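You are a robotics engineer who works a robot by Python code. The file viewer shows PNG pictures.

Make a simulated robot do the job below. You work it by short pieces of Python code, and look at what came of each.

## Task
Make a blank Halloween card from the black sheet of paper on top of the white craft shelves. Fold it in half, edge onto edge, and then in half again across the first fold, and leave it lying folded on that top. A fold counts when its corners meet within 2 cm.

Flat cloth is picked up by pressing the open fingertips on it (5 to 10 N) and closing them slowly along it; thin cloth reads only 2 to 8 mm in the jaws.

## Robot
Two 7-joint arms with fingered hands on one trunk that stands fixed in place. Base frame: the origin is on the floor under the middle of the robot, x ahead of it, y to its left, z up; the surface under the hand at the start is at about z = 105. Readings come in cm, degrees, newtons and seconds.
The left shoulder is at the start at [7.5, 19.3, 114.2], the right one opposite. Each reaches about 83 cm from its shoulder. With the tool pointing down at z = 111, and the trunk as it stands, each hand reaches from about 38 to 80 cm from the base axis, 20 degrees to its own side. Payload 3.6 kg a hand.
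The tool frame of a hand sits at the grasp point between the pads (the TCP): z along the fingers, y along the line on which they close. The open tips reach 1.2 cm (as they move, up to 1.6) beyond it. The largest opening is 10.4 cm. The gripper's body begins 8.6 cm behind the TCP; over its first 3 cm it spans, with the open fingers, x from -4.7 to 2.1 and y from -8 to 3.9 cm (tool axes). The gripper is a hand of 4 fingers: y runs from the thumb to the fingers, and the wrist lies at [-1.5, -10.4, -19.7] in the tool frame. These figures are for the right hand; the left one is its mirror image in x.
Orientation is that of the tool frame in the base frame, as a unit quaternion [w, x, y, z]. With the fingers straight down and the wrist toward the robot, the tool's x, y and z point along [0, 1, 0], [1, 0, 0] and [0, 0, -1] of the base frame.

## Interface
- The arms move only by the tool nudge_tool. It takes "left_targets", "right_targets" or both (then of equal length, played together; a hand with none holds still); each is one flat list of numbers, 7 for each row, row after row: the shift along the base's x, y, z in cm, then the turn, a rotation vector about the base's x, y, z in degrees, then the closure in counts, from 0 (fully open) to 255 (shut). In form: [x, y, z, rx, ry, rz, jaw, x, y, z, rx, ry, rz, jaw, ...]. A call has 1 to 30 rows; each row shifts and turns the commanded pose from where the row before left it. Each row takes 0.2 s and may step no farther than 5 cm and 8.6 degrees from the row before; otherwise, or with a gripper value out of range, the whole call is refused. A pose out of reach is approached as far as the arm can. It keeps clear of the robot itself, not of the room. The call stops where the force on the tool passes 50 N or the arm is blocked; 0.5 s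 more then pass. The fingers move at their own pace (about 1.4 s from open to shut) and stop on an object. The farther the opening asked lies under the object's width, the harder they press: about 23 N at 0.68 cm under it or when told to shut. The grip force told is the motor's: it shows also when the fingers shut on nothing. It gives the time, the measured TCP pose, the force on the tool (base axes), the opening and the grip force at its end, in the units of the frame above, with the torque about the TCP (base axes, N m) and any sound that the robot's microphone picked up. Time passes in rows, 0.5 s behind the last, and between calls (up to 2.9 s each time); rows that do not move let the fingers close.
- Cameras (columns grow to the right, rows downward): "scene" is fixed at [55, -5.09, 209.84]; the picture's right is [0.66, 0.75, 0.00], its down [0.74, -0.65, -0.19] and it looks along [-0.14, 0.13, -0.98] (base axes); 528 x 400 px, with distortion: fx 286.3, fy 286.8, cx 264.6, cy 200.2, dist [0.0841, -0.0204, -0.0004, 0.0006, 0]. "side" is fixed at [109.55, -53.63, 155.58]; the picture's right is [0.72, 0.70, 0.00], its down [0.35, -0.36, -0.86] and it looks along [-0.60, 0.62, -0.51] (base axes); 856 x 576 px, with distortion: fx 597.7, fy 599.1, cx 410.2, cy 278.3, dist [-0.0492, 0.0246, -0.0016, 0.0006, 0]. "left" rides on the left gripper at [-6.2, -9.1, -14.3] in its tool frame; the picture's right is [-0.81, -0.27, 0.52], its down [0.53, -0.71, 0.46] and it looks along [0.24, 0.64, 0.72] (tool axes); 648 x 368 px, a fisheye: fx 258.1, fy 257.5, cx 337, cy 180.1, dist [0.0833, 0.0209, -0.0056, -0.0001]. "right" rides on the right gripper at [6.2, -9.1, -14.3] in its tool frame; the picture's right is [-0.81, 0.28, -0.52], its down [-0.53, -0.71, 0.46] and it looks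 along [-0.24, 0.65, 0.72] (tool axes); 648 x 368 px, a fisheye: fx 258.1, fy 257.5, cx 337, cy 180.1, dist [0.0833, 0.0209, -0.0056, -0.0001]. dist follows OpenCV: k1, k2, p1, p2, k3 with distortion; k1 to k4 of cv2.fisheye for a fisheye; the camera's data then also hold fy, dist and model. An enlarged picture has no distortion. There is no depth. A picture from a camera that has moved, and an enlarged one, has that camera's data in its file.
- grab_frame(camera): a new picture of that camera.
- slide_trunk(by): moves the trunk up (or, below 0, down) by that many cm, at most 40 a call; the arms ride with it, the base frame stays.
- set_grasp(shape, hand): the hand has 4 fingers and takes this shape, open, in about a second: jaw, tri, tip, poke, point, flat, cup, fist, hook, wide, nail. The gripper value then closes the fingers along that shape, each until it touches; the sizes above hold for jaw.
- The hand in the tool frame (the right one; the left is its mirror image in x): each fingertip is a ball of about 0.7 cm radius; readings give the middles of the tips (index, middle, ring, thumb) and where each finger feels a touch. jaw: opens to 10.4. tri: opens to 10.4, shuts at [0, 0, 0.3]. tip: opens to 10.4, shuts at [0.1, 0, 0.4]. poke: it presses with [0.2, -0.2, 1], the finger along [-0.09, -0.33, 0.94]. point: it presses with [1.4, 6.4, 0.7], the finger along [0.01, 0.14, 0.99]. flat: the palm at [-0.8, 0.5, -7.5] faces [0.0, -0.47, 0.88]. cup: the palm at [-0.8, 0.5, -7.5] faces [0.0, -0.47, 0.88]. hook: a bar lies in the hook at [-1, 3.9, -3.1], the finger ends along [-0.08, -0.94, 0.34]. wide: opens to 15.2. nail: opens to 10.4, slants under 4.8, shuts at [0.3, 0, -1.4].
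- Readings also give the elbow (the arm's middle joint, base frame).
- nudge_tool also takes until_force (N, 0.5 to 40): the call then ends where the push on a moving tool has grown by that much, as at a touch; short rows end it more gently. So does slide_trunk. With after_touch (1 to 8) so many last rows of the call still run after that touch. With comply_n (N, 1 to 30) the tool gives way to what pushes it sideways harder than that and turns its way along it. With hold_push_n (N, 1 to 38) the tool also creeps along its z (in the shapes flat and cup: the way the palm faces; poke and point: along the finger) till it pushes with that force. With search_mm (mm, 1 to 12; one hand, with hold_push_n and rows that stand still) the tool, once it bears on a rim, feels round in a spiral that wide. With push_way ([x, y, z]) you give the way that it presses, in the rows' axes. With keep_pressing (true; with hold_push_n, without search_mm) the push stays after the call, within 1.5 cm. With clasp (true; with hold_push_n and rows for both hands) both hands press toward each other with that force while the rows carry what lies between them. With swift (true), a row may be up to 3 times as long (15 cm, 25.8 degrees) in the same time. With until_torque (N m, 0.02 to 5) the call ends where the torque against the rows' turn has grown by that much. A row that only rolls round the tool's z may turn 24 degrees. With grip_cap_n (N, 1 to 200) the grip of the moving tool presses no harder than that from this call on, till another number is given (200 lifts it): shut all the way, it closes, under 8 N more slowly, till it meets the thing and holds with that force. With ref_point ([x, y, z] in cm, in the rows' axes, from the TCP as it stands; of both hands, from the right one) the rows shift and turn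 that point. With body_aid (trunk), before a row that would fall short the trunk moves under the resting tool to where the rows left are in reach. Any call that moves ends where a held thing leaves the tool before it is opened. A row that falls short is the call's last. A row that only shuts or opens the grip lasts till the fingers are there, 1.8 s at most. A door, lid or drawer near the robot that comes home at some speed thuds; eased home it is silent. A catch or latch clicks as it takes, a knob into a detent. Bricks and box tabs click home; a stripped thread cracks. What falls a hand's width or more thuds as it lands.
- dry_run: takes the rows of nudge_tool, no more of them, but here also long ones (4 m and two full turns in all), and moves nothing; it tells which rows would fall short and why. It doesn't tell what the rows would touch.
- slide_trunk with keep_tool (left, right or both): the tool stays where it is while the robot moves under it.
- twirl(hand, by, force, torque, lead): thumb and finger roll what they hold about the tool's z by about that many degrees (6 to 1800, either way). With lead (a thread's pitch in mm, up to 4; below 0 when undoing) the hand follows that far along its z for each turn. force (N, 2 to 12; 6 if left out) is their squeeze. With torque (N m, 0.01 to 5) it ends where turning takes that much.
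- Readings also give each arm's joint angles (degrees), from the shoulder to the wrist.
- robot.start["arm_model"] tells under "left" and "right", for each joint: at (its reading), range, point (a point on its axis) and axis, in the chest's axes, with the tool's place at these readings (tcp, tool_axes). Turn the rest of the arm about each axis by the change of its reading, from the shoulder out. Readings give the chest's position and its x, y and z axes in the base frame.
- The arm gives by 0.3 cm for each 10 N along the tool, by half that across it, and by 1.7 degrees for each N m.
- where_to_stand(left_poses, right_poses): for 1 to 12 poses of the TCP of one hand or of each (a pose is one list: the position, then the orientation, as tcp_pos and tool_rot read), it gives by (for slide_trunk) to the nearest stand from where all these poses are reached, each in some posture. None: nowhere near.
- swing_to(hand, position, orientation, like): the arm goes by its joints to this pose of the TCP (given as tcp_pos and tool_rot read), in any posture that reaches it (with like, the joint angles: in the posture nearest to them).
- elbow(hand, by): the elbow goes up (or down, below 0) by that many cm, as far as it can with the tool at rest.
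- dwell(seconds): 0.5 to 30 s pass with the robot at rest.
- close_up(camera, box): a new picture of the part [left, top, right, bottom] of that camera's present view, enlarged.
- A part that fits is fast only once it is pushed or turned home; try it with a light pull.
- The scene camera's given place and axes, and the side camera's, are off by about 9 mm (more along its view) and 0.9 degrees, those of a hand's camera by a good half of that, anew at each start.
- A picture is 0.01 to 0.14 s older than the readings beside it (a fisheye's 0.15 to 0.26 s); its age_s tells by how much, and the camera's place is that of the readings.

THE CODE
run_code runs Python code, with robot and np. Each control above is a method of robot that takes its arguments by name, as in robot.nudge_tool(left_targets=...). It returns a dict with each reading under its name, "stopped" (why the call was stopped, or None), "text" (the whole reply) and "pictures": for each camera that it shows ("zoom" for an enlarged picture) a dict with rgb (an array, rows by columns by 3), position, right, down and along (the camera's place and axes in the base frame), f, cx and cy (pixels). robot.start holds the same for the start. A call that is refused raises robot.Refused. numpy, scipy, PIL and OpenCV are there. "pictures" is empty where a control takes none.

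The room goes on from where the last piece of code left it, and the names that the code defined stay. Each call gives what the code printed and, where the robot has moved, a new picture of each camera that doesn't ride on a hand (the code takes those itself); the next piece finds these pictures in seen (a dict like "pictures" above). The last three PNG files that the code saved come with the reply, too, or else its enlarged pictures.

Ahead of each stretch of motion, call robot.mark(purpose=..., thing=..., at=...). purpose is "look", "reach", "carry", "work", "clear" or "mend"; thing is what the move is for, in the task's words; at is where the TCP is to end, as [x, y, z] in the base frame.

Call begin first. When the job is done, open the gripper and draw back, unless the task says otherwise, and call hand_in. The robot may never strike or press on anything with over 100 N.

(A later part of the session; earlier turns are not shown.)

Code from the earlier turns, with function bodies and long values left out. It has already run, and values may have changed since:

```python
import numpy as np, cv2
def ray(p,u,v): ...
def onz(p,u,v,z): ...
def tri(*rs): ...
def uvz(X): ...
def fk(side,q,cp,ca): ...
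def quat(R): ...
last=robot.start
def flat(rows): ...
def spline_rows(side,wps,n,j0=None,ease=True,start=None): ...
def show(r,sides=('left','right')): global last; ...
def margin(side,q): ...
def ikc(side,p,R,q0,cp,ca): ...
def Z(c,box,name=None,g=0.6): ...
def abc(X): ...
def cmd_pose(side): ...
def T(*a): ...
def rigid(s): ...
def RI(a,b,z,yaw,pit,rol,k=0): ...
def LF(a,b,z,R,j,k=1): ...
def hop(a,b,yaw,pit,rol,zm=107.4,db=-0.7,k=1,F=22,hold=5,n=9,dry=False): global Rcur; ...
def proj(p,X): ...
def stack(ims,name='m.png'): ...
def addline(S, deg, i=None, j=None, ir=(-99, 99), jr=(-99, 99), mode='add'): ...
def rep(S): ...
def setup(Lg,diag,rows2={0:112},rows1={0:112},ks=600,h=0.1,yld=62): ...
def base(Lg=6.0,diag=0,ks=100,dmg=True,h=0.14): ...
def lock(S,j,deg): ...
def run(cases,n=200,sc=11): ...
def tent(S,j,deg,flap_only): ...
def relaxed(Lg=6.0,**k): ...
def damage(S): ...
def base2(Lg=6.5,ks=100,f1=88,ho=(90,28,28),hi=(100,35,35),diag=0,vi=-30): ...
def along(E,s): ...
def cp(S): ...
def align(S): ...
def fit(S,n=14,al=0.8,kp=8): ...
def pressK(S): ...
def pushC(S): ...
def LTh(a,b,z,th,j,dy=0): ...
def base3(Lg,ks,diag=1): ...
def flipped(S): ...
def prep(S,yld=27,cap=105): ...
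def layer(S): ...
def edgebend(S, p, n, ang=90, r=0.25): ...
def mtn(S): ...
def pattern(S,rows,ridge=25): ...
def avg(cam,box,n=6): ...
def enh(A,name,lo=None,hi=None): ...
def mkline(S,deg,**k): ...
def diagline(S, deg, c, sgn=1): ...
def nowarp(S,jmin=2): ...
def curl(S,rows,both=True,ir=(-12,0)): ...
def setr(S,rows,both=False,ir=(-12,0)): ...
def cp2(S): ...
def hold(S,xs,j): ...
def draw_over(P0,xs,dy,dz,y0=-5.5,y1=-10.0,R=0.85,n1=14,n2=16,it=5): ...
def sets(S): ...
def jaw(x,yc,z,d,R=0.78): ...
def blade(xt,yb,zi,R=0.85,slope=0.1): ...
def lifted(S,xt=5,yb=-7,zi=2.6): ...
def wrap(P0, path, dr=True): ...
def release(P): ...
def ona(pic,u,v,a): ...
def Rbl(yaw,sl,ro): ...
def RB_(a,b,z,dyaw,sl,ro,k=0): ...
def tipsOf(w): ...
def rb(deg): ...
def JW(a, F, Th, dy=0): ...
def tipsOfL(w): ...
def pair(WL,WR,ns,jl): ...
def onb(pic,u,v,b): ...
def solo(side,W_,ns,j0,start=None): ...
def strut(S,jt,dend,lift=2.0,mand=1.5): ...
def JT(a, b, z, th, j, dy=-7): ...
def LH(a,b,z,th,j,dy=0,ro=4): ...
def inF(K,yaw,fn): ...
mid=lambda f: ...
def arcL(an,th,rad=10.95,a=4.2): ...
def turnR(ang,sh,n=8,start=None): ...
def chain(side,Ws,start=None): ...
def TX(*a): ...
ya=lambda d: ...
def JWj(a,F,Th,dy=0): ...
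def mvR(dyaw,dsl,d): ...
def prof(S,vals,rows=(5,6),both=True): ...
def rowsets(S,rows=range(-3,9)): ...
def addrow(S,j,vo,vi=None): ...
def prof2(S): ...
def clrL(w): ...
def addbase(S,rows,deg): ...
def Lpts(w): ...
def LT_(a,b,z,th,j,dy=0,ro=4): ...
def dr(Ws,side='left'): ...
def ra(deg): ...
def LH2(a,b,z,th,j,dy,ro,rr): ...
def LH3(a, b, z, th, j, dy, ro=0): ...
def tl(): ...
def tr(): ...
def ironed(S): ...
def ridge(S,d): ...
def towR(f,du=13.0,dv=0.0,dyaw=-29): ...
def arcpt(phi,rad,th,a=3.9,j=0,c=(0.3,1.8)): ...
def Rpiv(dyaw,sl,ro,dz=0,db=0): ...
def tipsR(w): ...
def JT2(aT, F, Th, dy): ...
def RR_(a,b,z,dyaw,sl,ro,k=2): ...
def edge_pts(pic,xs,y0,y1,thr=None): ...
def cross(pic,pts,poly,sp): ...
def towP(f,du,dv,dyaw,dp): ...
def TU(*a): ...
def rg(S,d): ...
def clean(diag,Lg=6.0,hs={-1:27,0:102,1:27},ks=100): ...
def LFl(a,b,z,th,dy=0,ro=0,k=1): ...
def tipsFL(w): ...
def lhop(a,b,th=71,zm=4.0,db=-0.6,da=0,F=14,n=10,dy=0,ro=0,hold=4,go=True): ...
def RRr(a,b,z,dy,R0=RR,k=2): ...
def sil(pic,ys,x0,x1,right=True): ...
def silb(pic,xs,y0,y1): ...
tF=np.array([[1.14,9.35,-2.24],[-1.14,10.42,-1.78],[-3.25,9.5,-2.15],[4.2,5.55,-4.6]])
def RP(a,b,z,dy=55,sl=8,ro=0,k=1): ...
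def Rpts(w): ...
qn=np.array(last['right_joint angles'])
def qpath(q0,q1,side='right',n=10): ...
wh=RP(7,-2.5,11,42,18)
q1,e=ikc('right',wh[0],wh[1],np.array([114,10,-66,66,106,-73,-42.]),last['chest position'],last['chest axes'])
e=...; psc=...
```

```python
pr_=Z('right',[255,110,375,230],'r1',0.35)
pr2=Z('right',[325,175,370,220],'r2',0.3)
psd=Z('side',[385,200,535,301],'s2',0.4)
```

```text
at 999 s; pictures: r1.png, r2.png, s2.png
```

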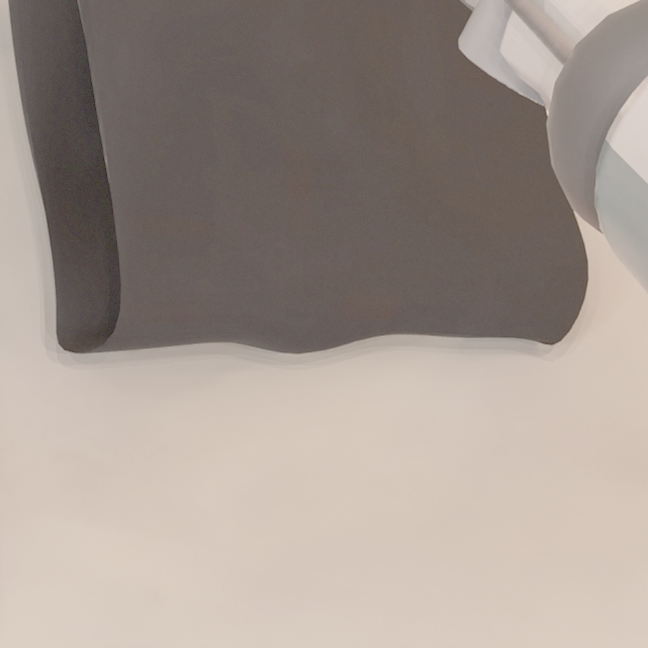

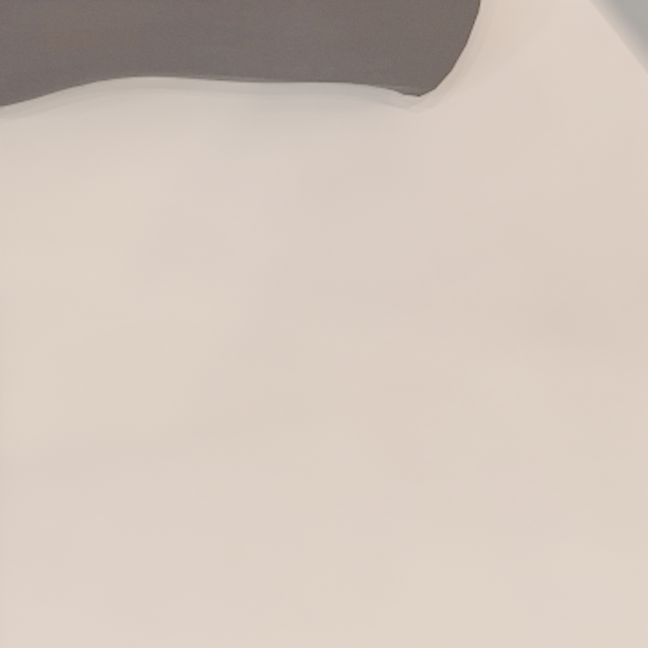

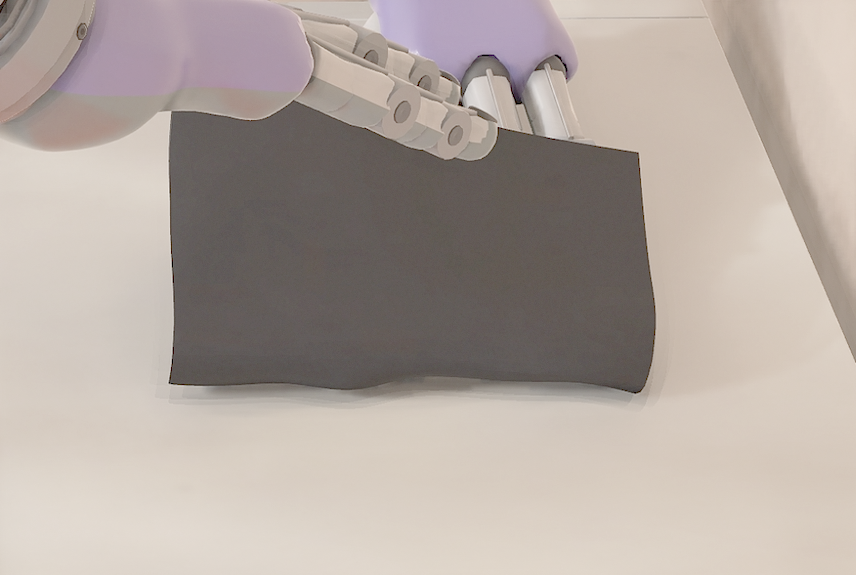

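```python
print('D',T((psc,411,172),(psd,638,153)),'K',T((pr_,75,352),(psd,169,383)),'Hout',T((pr_,551,344),(psd,638,392)),T((pr_,551,344),(psc,373,352)))
e1=sil(pr_,range(215,345,10),520,600);e2=sil(psd,range(156,392,2),600,700);e3=sil(psc,range(174,352,2),360,430)
def match(p1,u,v,p2,e2):
    es=[(lambda q:(q[1][0],q[0]))(tri(ray(p1,u,v),ray(p2,u2,v2))) for u2,v2 in e2];es.sort(key=lambda q:q[0]);return abc(es[0][1]).round(1).tolist(),round(es[0][0],2)
for u,v in e1[2:]: print(round(u),v,match(pr_,u,v,psd,e2),match(pr_,u,v,psc,e3),ona(pr_,u,v,14.4))
print('dip',T((pr_,292,353),(psd,345,388)),'rise',T((pr_,395,334),(psd,430,376)))
```

```text
D ([15.5, 7.8, 109.4], [0.04, 0.04]) K ([-0.1, 0.4, 106.2], [0.15, 0.15]) Hout ([13.9, -0.6, 105.7], [0.1, 0.1]) ([14.3, -0.3, 105.5], [0.15, 0.15])
581 235.0 ([14.6, 1.2, 107.9], 0.0) ([14.7, 1.3, 107.9], 0.01) [14.4, 1.1, 108.1]
584 245.0 ([14.6, 1.0, 107.9], 0.0) ([14.6, 1.0, 107.8], 0.01) [14.4, 0.9, 108.0]
586 255.0 ([14.5, 0.7, 107.8], 0.01) ([14.6, 0.7, 107.7], 0.01) [14.4, 0.7, 107.8]
588 265.0 ([14.5, 0.5, 107.7], 0.0) ([14.5, 0.5, 107.7], 0.0) [14.4, 0.4, 107.7]
588 275.0 ([14.5, 0.3, 107.5], 0.01) ([14.5, 0.3, 107.5], 0.02) [14.4, 0.2, 107.6]
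587 285.0 ([14.4, 0.1, 107.3], 0.01) ([14.4, 0.0, 107.4], 0.0) [14.4, 0.0, 107.4]
585 295.0 ([14.4, -0.1, 107.2], 0.0) ([14.1, -0.2, 107.3], 0.01) [14.4, -0.1, 107.2]
582 305.0 ([14.3, -0.3, 107.0], 0.01) ([14.1, -0.3, 107.1], 0.03) [14.4, -0.3, 106.9]
578 315.0 ([14.3, -0.4, 106.7], 0.0) ([14.2, -0.4, 106.8], 0.1) [14.4, -0.4, 106.7]
573 325.0 ([14.2, -0.5, 106.4], 0.0) ([14.3, -0.4, 106.4], 0.15) [14.4, -0.5, 106.3]
566 335.0 ([14.2, -0.6, 106.1], 0.0) ([14.4, -0.3, 105.9], 0.19) [14.4, -0.5, 106.0]
dip ([5.1, -0.1, 105.9], [0.11, 0.11]) rise ([7.7, -0.3, 106.4], [0.19, 0.19])
at 999 s; pictures: none, as the robot has not moved
```

```python
Ws=[RP(12.5,-0.9,6.0,49,10),RP(13.7,0.3,3.9,50,7),RP(13.7,1.2,2.8,50,6),RP(13.7,2.0,2.4,50,6),RP(13.7,3.6,2.35,50,6)]
for w in Ws: print(tipsR(w),Rpts(w))
st=cmd_pose('right')
rows=spline_rows('right',Ws[:2],9,j0=0,start=st)+solo('right',Ws[2:],[2,2,3],0,start=Ws[1][:2])
d=robot.dry_run(right_targets=flat(rows));print(d['text'][:200])
if d['text'].startswith('every'):
    robot.mark(purpose='mend',thing='black sheet: roll the second fold onto the middle line',at=Ws[-1][0].round(1).tolist())
    r=robot.nudge_tool(left_targets=[0,0,0,0,0,0,0]*2,hold_push_n=24,push_way=[0,0,-1],keep_pressing=True)
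    r=robot.nudge_tool(right_targets=flat(rows));show(r);print(tl(),tr())
    psc=Z('scene',[280,165,350,218],'s1',0.5)
    pr_=Z('right',[200,40,440,220],'r1',0.5)
    pl=Z('left',[200,40,400,190],'l1',0.45)
```

```text
[[10.0, -0.3, 111.1], [12.5, -0.9, 111.0], [13.4, -3.0, 111.1], [4.9, -1.5, 112.2]] {'cam': [40.0, -2.5, 116.9], 'wrist': [47.2, 1.6, 121.6], 'body': [40.4, 6.5, 112.7]}
[[11.2, 0.9, 108.9], [13.7, 0.3, 108.9], [14.7, -1.8, 108.9], [6.0, -0.5, 109.8]] {'cam': [39.4, -1.3, 113.6], 'wrist': [46.6, 2.8, 118.2], 'body': [39.4, 7.9, 109.7]}
[[11.2, 1.8, 107.8], [13.7, 1.2, 107.8], [14.7, -0.9, 107.8], [6.0, 0.4, 108.6]] {'cam': [38.5, -1.3, 112.1], 'wrist': [45.8, 2.7, 116.6], 'body': [38.5, 7.9, 108.3]}
[[11.2, 2.6, 107.4], [13.7, 2.0, 107.4], [14.7, -0.1, 107.4], [6.0, 1.2, 108.2]] {'cam': [37.7, -1.4, 111.7], 'wrist': [45.0, 2.7, 116.2], 'body': [37.7, 7.8, 107.9]}
[[11.2, 4.2, 107.4], [13.7, 3.6, 107.4], [14.7, 1.5, 107.3], [6.0, 2.8, 108.1]] {'cam': [36.1, -1.4, 111.7], 'wrist': [43.4, 2.6, 116.2], 'body': [36.1, 7.8, 107.8]}
every row is in reach
right fingertips at the last pose, as now bent (base frame): [[53.5, 22.4, 107.7], [55.4, 23.9, 107.6], [57.7, 23.2, 107.3], [51.2, 17.5, 108.3]]
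t 1004.7 stopped None
left tcp uvz [10.69 15.63 99.51] F [-1.5, 0.0, 24.6] T [-1.35, -1.61, -0.19] gap 0.01 grip 0.1 q [5.3, 69.9, 36.2, 121.8, 102.8, -51.9, -26.2] elbow [-30.83   3.62 105.27]
   tips [[18.6, 14.6, 105.56], [19.62, 16.86, 105.51], [18.55, 19.08, 105.52], [14.07, 11.6, 106.05]]
right tcp uvz [ 29.16  11.97 101.83] F [0.8, 0.0, 0.7] T [0.08, 0.04, 0.0] gap 9.62 grip 0.0 q [106.7, 4.8, -57.7, 57.3, 108.4, -71.7, -55.0] elbow [ 39.6  -25.14 109.08]
   tips [[22.23, 16.03, 107.74], [22.73, 18.46, 107.58], [24.8, 19.68, 107.69], [23.84, 11.06, 108.37]]
  | left_still pressing with: 24
  | left_touch: [-, [1.11, 10.35, -1.4], -, -]
  | right joints allow a turn about the tool's z of: [170.0, -20.0]
  | chest position: [5.55, -0.11, 115.47]
[[9.92, 7.93, 105.56], [12.15, 6.84, 105.51], [14.4, 7.85, 105.52], [7.05, 12.54, 106.05]] [[11.25, 4.26, 107.74], [13.67, 3.69, 107.58], [14.83, 1.59, 107.69], [6.24, 2.79, 108.37]]
at 1005 s; pictures: scene, side, s1.png, r1.png, l1.png
```

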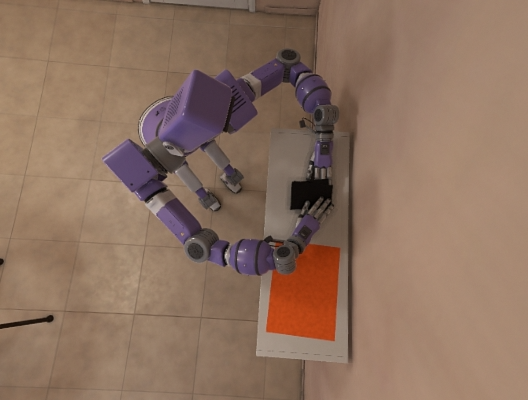

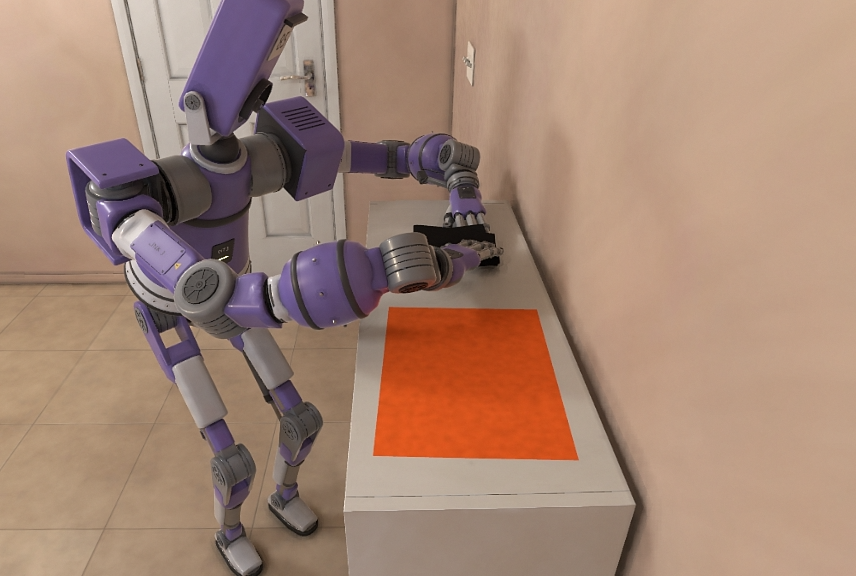

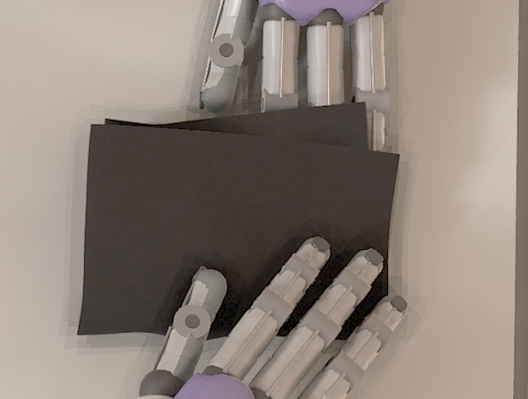

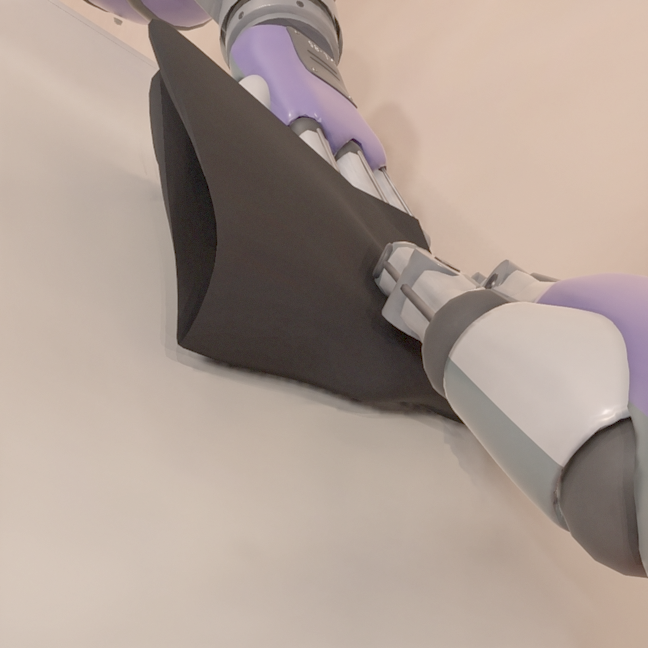

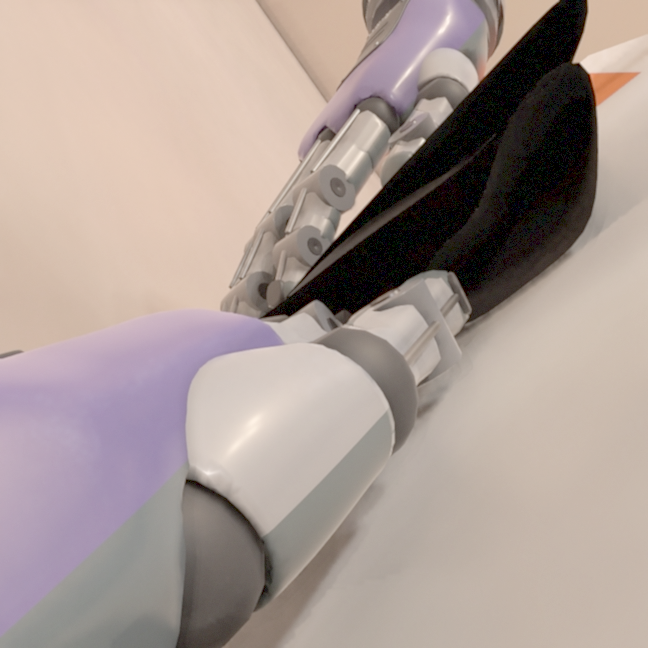

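```python
psd=Z('side',[385,200,535,301],'s2',0.4)
po=Z('scene',[240,225,400,346],'s3',0.7)
print('D',T((psc,400,154),(pr_,415,217)),'M1',T((psc,91,125),(pr_,153,19)),'K',T((psc,78,334),(pr_,180,344)))
print('A',[abc(onz(psc,365,103,z)).round(1).tolist() for z in (107.5,108,108.5)])
import cv2
g=po['rgb'].astype(int);m=((g[...,0]-g[...,2])>110).astype(np.uint8)
cn=max(cv2.findContours(m,cv2.RETR_EXTERNAL,cv2.CHAIN_APPROX_NONE)[0],key=len)[:,0]
P=np.array([uvz(onz(po,u,v,105.0))[:2] for u,v in cn],np.float32);print(cv2.minAreaRect(P))
```

```text
D ([14.2, 9.8, 108.6], [1.41, 1.41]) M1 ([0.7, 10.1, 109.3], [0.11, 0.11]) K ([0.1, 0.7, 105.7], [0.01, 0.01])
A [[13.9, 11.7, 107.5], [13.8, 11.5, 108.0], [13.7, 11.4, 108.5]]
((53.359642028808594, 9.95565414428711), (22.919639587402344, 30.509286880493164), 84.8314437866211)
at 1005 s; pictures: s2.png, s3.png
```

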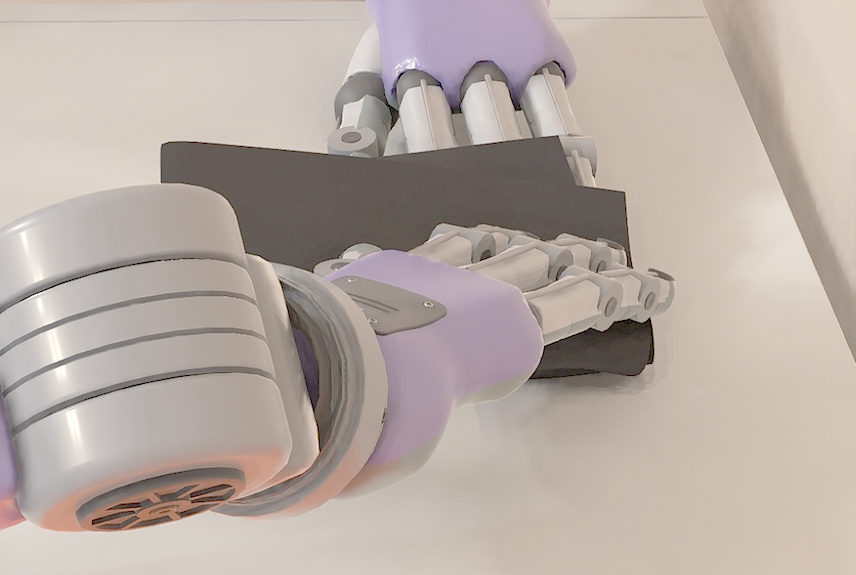

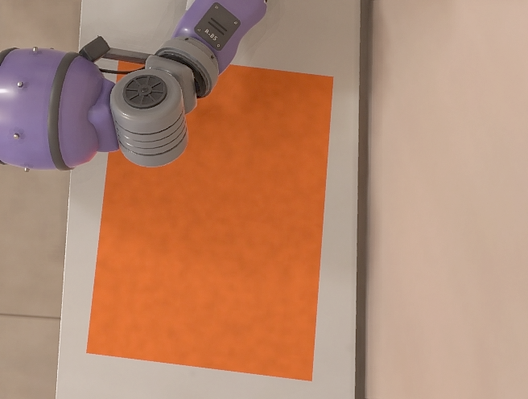

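```python
print('D',T((psc,400,154),(psd,625,191)),'A',T((psc,365,103),(psd,559,136)),'M1',T((psc,91,125),(psd,162,143)))
psd2=Z('side',[475,245,510,272],'s2',0.35)
psc2=Z('scene',[312,188,340,214],'s1',0.4)
print([onb(psd,639,375,b) for b in (-0.5,0,0.5)],[onb(psd,653,360,b) for b in (-0.5,0,0.5,1)])
```

```text
D ([15.5, 9.1, 107.4], [0.03, 0.03]) A ([13.7, 11.4, 108.4], [0.02, 0.02]) M1 ([0.5, 10.1, 109.3], [0.01, 0.01])
[[13.9, -0.5, 106.1], [14.0, 0.0, 105.8], [14.2, 0.5, 105.5]] [[14.3, -0.5, 106.5], [14.4, 0.0, 106.3], [14.6, 0.5, 106.0], [14.7, 1.0, 105.7]]
at 1005 s; pictures: s2.png, s1.png
```

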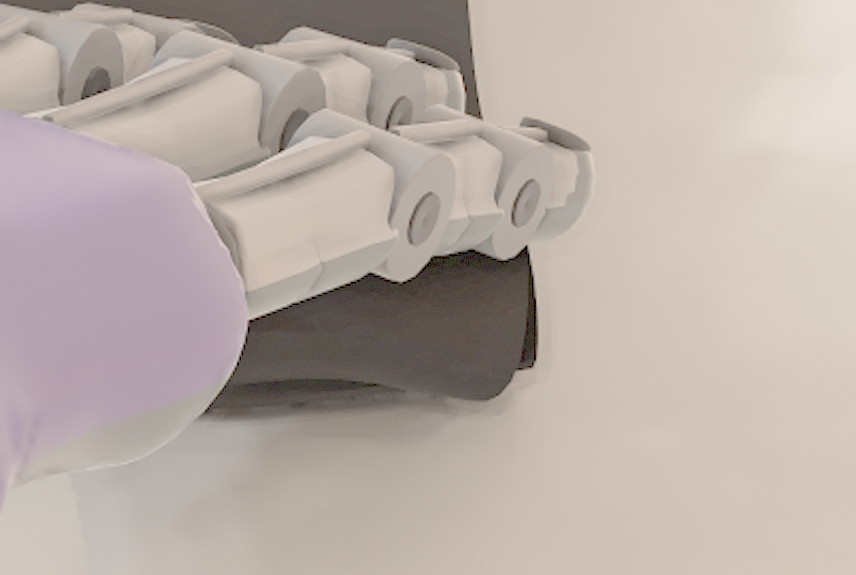

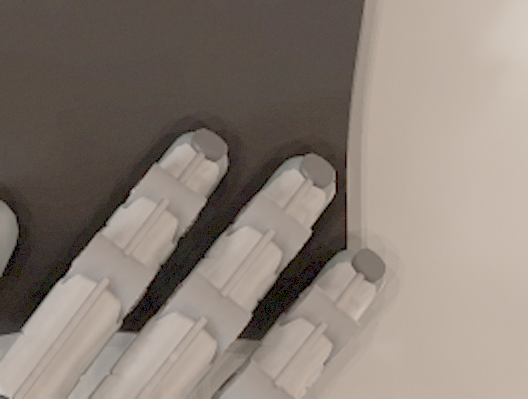

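```python
def look3(rb=[200,40,440,220]):
    global psc,psd,pr_
    psc=Z('scene',[280,165,350,218],'s1',0.5);psd=Z('side',[385,200,535,301],'s2',0.4);pr_=Z('right',rb,'r1',0.45)
Ws=[RP(13.7,4.1,1.75,50,4.5),RP(13.7,5.2,1.65,50,4)]
for w in Ws: print(tipsR(w),Rpts(w))
rows=solo('right',Ws,[3,3],0)
d=robot.dry_run(right_targets=flat(rows));print(d['text'][:100])
if d['text'].startswith('every'):
    robot.mark(purpose='mend',thing='black sheet: roll the second fold onto the middle line',at=Ws[-1][0].round(1).tolist())
    r=robot.nudge_tool(right_targets=flat(rows),until_force=8);show(r);print(tl(),tr())
    look3()
```

```text
[[11.2, 4.7, 106.7], [13.7, 4.1, 106.8], [14.7, 2.0, 106.7], [6.0, 3.3, 107.4]] {'cam': [35.7, -1.5, 110.5], 'wrist': [43.1, 2.5, 114.9], 'body': [35.6, 7.8, 106.8]}
[[11.2, 5.8, 106.6], [13.7, 5.2, 106.6], [14.7, 3.1, 106.6], [6.0, 4.3, 107.2]] {'cam': [34.6, -1.5, 110.2], 'wrist': [42.1, 2.4, 114.6], 'body': [34.5, 7.8, 106.5]}
every row is in reach
right fingertips at the last pose, as now bent (base frame): [[52.1, 23.5, 107
t 1006.4 stopped None
left tcp uvz [10.73 15.63 99.52] F [0.7, -1.6, 25.4] T [-1.31, -1.58, -0.1] gap 0.01 grip 0.1 q [5.5, 69.9, 36.6, 122.0, 102.7, -52.1, -25.8] elbow [-30.85   3.78 105.04]
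   tips [[18.64, 14.55, 105.68], [19.66, 16.87, 105.52], [18.59, 19.09, 105.53], [14.12, 11.6, 106.06]]
right tcp uvz [ 27.38  12.09 100.87] F [1.6, -0.1, 2.3] T [0.13, 0.14, -0.01] gap 0.03 grip 0.1 q [104.8, 6.1, -59.6, 62.1, 110.1, -67.1, -54.1] elbow [ 39.99 -25.67 107.6 ]
   tips [[20.64, 15.94, 107.09], [21.15, 18.37, 107.06], [23.23, 19.59, 107.14], [22.51, 11.34, 107.49]]
  | left_still pressing with: 24
  | left_touch: [-, [1.04, 10.42, -1.35], -, -]
  | right joints allow a turn about the tool's z of: [170.0, -30.0]
  | chest position: [5.64, 0.05, 115.14]
[[9.88, 7.89, 105.68], [12.17, 6.8, 105.52], [14.42, 7.82, 105.53], [7.05, 12.49, 106.06]] [[11.21, 5.84, 107.09], [13.63, 5.27, 107.06], [14.79, 3.16, 107.14], [6.56, 4.11, 107.49]]
at 1006 s; pictures: scene, side, s1.png, s2.png, r1.png
```

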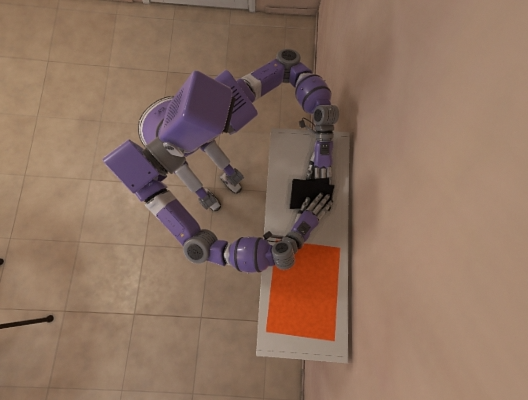

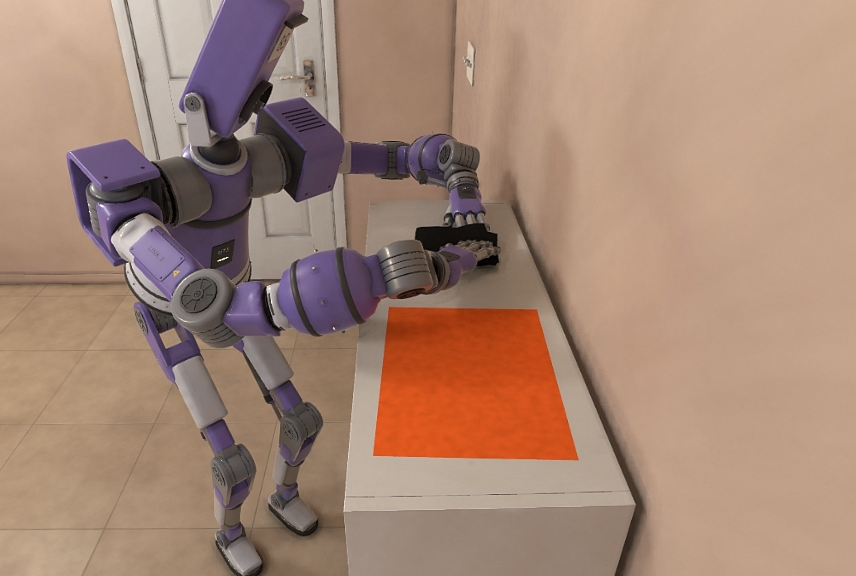

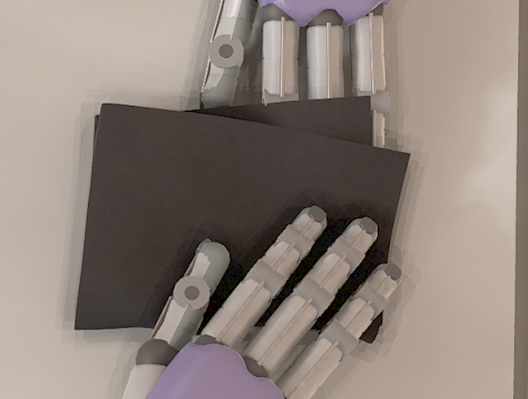

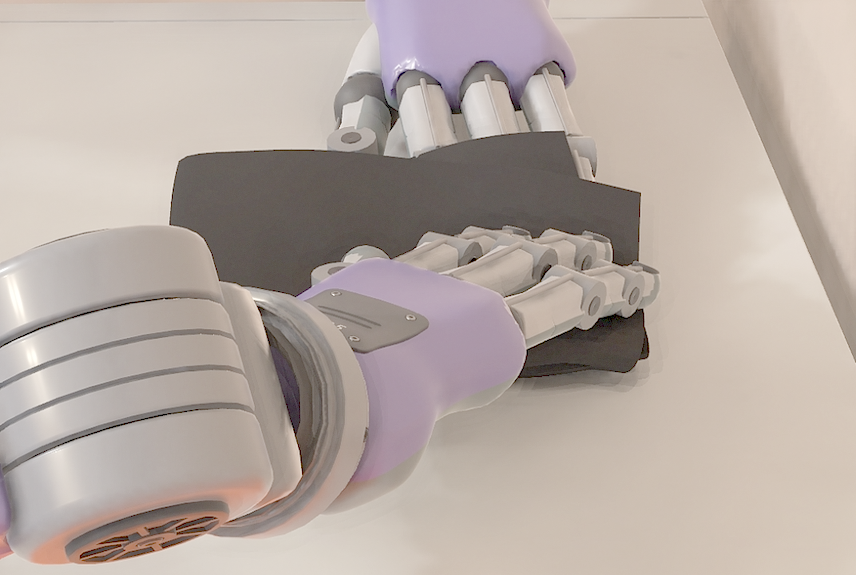

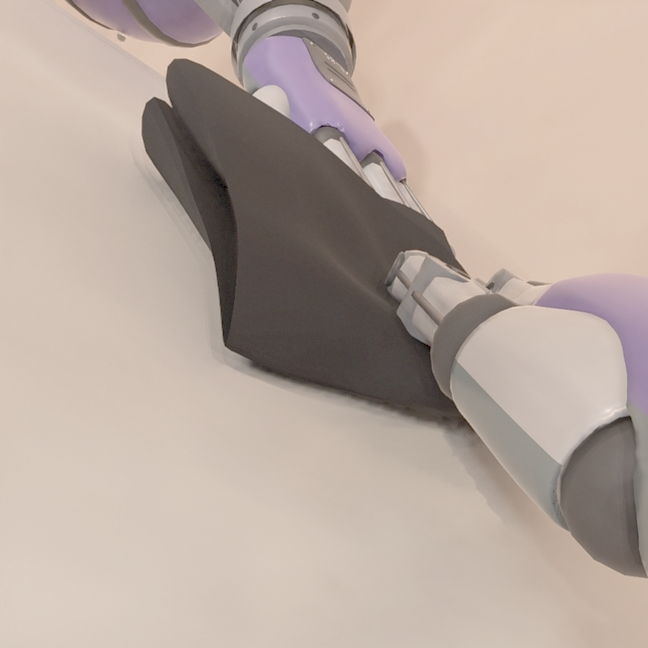

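```python
print('D',T((psc,410,153),(psd,641,193)),'A',T((psc,370,96),(psd,565,131)),'M1',T((psc,102,103),(psd,181,158)))
psd2=Z('side',[472,250,504,272],'s2',0.33)
psc2=Z('scene',[308,196,336,217],'s1',0.35)
pr2=Z('right',[275,140,385,215],'r1',0.35)
```

```text
D ([16.0, 9.2, 107.3], [0.01, 0.01]) A ([14.0, 11.8, 108.4], [0.01, 0.01]) M1 ([1.3, 11.5, 108.1], [0.04, 0.04])
at 1006 s; pictures: s2.png, s1.png, r1.png
```

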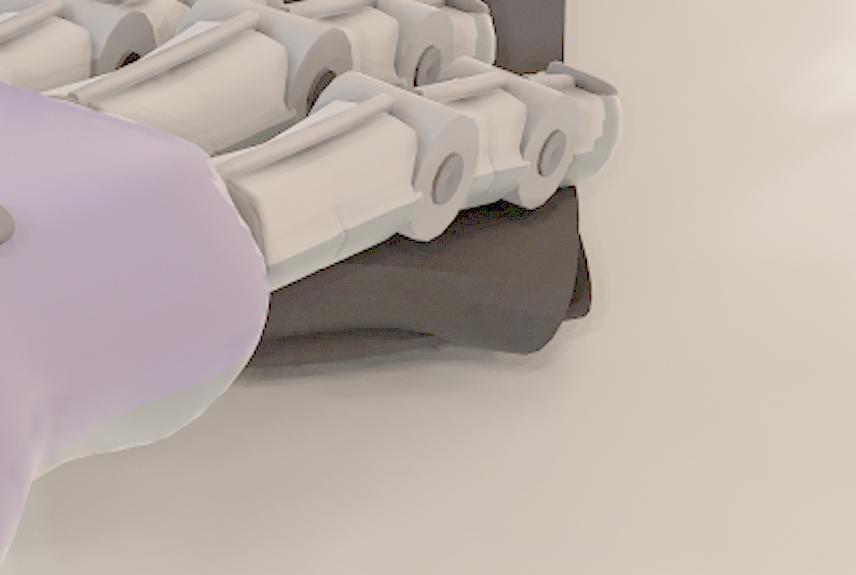

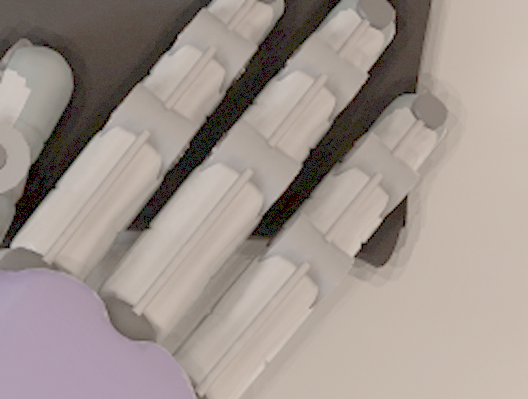

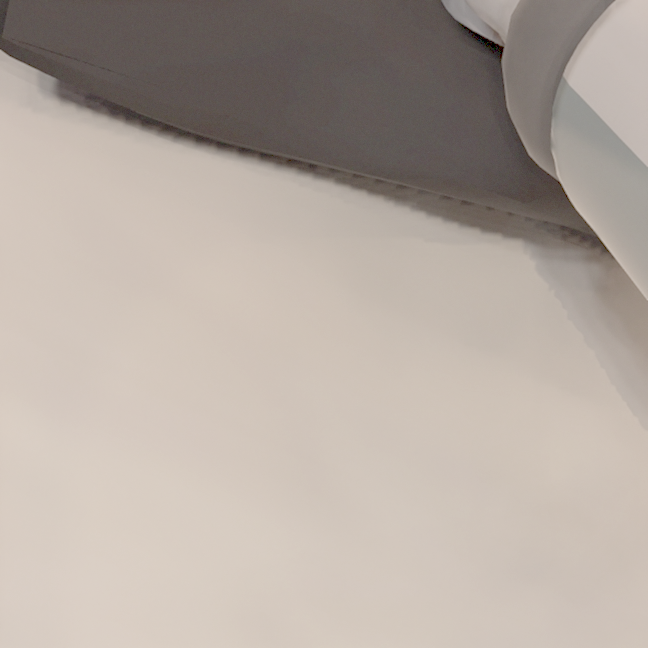

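```python
Ws=[RP(13.7,5.0,3.4,50,8),RP(13.7,4.0,8.5,46,20)]
rows=spline_rows('right',Ws,7,j0=0,start=cmd_pose('right'))
d=robot.dry_run(right_targets=flat(rows));print(d['text'][:100])
robot.mark(purpose='look',thing='black sheet: hinge of the second fold',at=Ws[-1][0].round(1).tolist())
r=robot.nudge_tool(right_targets=flat(rows));show(r,('right',))
psc=Z('scene',[280,165,350,218],'s1',0.5);psd=Z('side',[440,232,510,279],'s2',0.35);pr_=Z('right',[230,130,430,280],'r1',0.35)
```

```text
every row is in reach
right fingertips at the last pose, as now bent (base frame): [[53.0, 23.0, 114
t 1008.3 stopped None
right tcp uvz [ 29.12  10.84 110.27] F [-0.1, -0.8, 0.4] T [-0.02, -0.01, 0.0] gap 9.58 grip 0.0 q [123.0, 1.5, -62.3, 54.4, 105.7, -80.6, -40.4] elbow [ 38.57 -23.32 117.28]
   tips [[21.57, 16.11, 114.01], [22.27, 18.48, 113.64], [24.39, 19.61, 113.96], [22.71, 11.23, 115.67]]
  | left_still pressing with: 24
  | left_touch: [-, [1.11, 10.3, -1.33], -, -]
  | right joints allow a turn about the tool's z of: [140.0, -20.0]
  | chest position: [5.63, 0.07, 115.14]
at 1008 s; pictures: scene, side, s1.png, s2.png, r1.png
```

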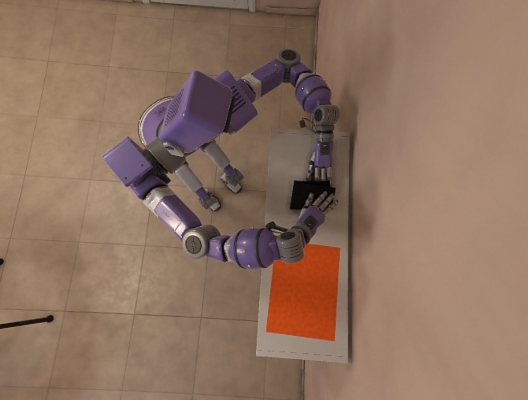

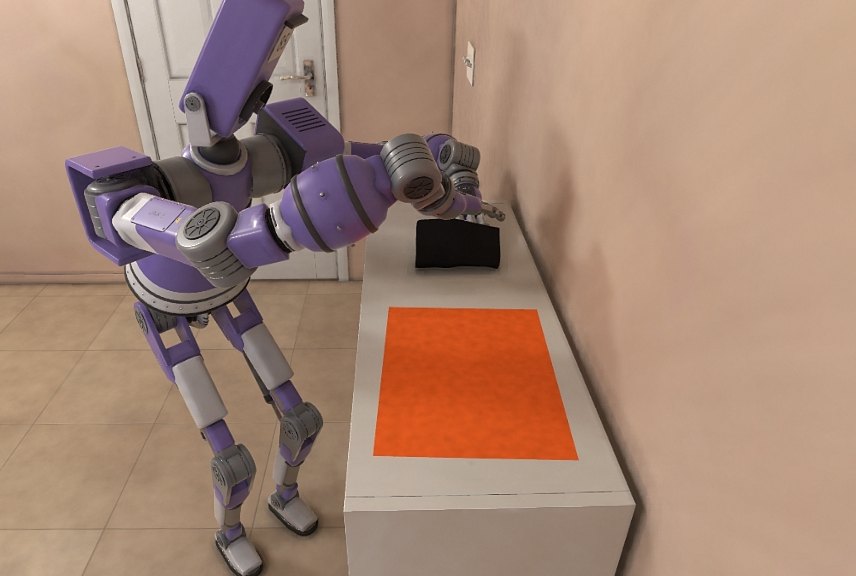

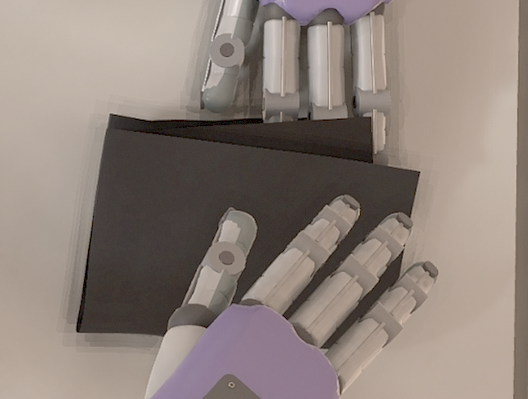

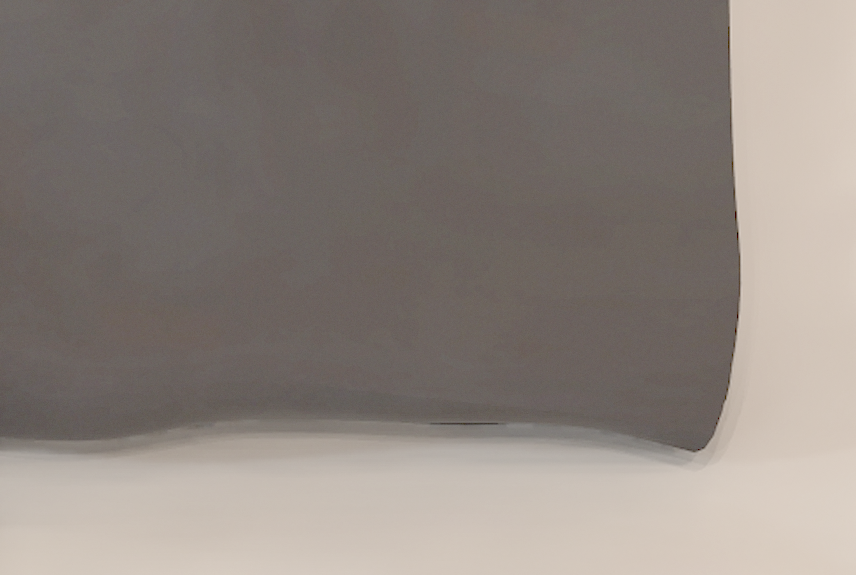

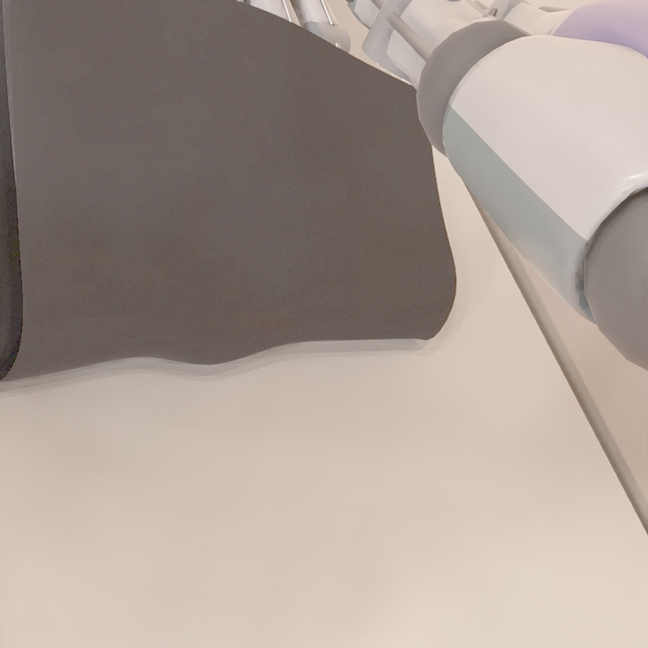

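```python
pl=Z('left',[290,40,400,150],'l1',0.3)
psc=Z('scene',[288,172,336,192],'s1',0.35)
psd=Z('side',[385,200,535,301],'s2',0.4)
print(abc(pl['position']))
```

```text
[  5.12  29.9  109.14]
at 1008 s; pictures: l1.png, s1.png, s2.png
```

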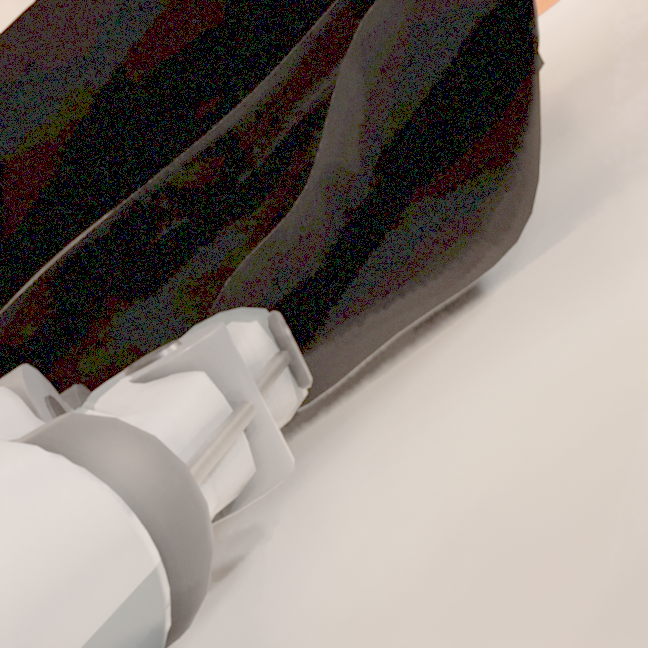

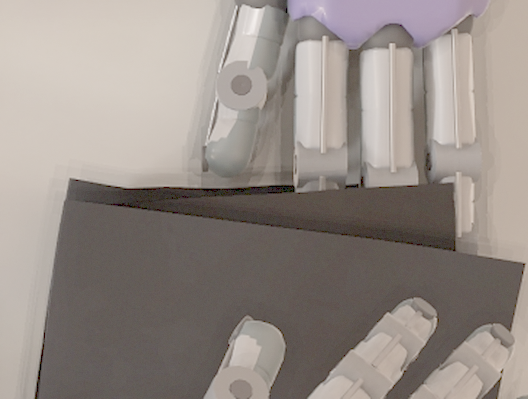

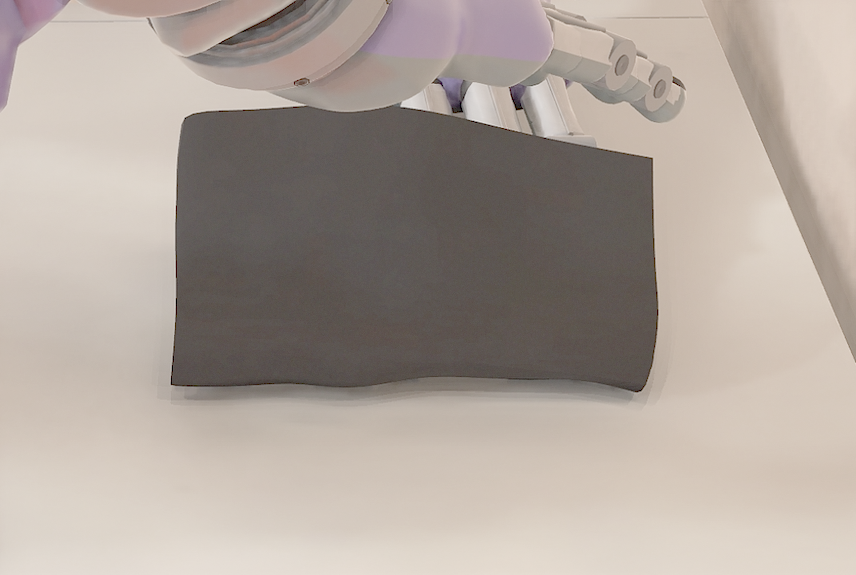

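```python
print('flap outer',[onb(pl,u,v,11.0) for u,v in ((310,400),(420,322),(515,245),(538,180),(535,30))])
print('flap inner',[onb(pl,u,v,10.8) for u,v in ((215,305),(240,270),(305,190),(335,80),(375,0))])
print('top inner',[onb(pl,u,v,10.6) for u,v in ((0,315),(80,238),(200,145),(335,0))])
```

```text
flap outer [[6.3, 11.0, 105.1], [4.5, 11.0, 105.1], [3.0, 11.0, 105.1], [2.3, 11.0, 105.6], [1.5, 11.0, 107.1]]
flap inner [[6.6, 10.8, 106.9], [6.0, 10.8, 107.0], [4.8, 10.8, 107.3], [3.7, 10.8, 108.1], [2.9, 10.8, 108.5]]
top inner [[9.0, 10.6, 108.5], [7.5, 10.6, 108.6], [5.6, 10.6, 108.5], [3.2, 10.6, 108.8]]
at 1008 s; pictures: none, as the robot has not moved
```

```python
Ws=[RP(13.5,1.2,5.6,52,28,-3),RP(13.5,1.3,3.8,54,31,-4),RP(13.5,2.3,2.3,54,31,-4),RP(13.4,3.0,1.0,54,31,-4)]
for w in Ws: print(tipsR(w))
rows=spline_rows('right',Ws,10,j0=0,start=cmd_pose('right'))
d=robot.dry_run(right_targets=flat(rows));print(d['text'][:200])
if d['text'].startswith('every'):
    robot.mark(purpose='mend',thing='black sheet: draw the outer layer onto the edge',at=Ws[-1][0].round(1).tolist())
    r=robot.nudge_tool(right_targets=flat(rows));print(r['right_contact_force'])
    r=robot.nudge_tool(right_targets=[0,0,0,0,0,0,0]*3,hold_push_n=3,push_way=[0,0,-1],keep_pressing=True);show(r);print(tl(),tr())
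    look3([200,60,440,240])
```

```text
[[11.0, 1.7, 111.0], [13.5, 1.2, 110.6], [14.6, -0.8, 111.1], [6.2, 0.6, 113.2]]
[[11.0, 1.7, 109.2], [13.5, 1.3, 108.8], [14.7, -0.6, 109.3], [6.3, 0.5, 111.6]]
[[11.0, 2.7, 107.7], [13.5, 2.3, 107.3], [14.7, 0.4, 107.8], [6.3, 1.5, 110.1]]
[[10.9, 3.4, 106.4], [13.4, 3.0, 106.0], [14.6, 1.1, 106.5], [6.2, 2.2, 108.8]]
every row is in reach
right fingertips at the last pose, as now bent (base frame): [[53.7, 21.8, 106.6], [55.6, 23.3, 106.2], [58.0, 23.1, 106.8], [51.8, 17.4, 108.8]]
[0.4, -0.6, 1.8]
t 1011.9 stopped None
left tcp uvz [10.73 15.63 99.55] F [0.8, -0.7, 24.3] T [-1.27, -1.56, 0.07] gap 9.62 grip 0.0 q [5.2, 70.1, 36.9, 122.1, 102.6, -52.0, -25.4] elbow [-30.73   3.7  105.03]
   tips [[18.57, 14.66, 105.6], [19.71, 17.04, 105.52], [18.62, 19.02, 105.59], [14.13, 11.61, 106.09]]
right tcp uvz [ 31.72  11.58 104.62] F [1.1, 1.4, 3.3] T [0.26, 0.07, -0.07] gap 0.0 grip 0.0 q [128.4, -4.1, -81.2, 40.1, 116.9, -81.1, -60.0] elbow [ 35.67 -21.24 119.13]
   tips [[22.9, 15.79, 106.55], [23.3, 18.26, 106.04], [25.12, 19.63, 106.76], [24.43, 11.18, 108.75]]
  | left_mean force: [1.7, -0.99, 24.58]
  | left_still pressing with: 24
  | left_touch: [-, [1.12, 10.4, -1.44], -, -]
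  | right_mean force: [0.49, 0.7, 2.96]
  | right_still pressing with: 3
  | right joints allow a turn about the tool's z of: [140.0, -10.0]
  | chest position: [5.65, 0.05, 115.12]
[[9.99, 7.96, 105.6], [12.33, 6.75, 105.52], [14.35, 7.79, 105.59], [7.06, 12.47, 106.09]] [[10.99, 3.59, 106.55], [13.46, 3.13, 106.04], [14.77, 1.26, 106.76], [6.34, 2.2, 108.75]]
at 1012 s; pictures: scene, side, s1.png, s2.png, r1.png
```

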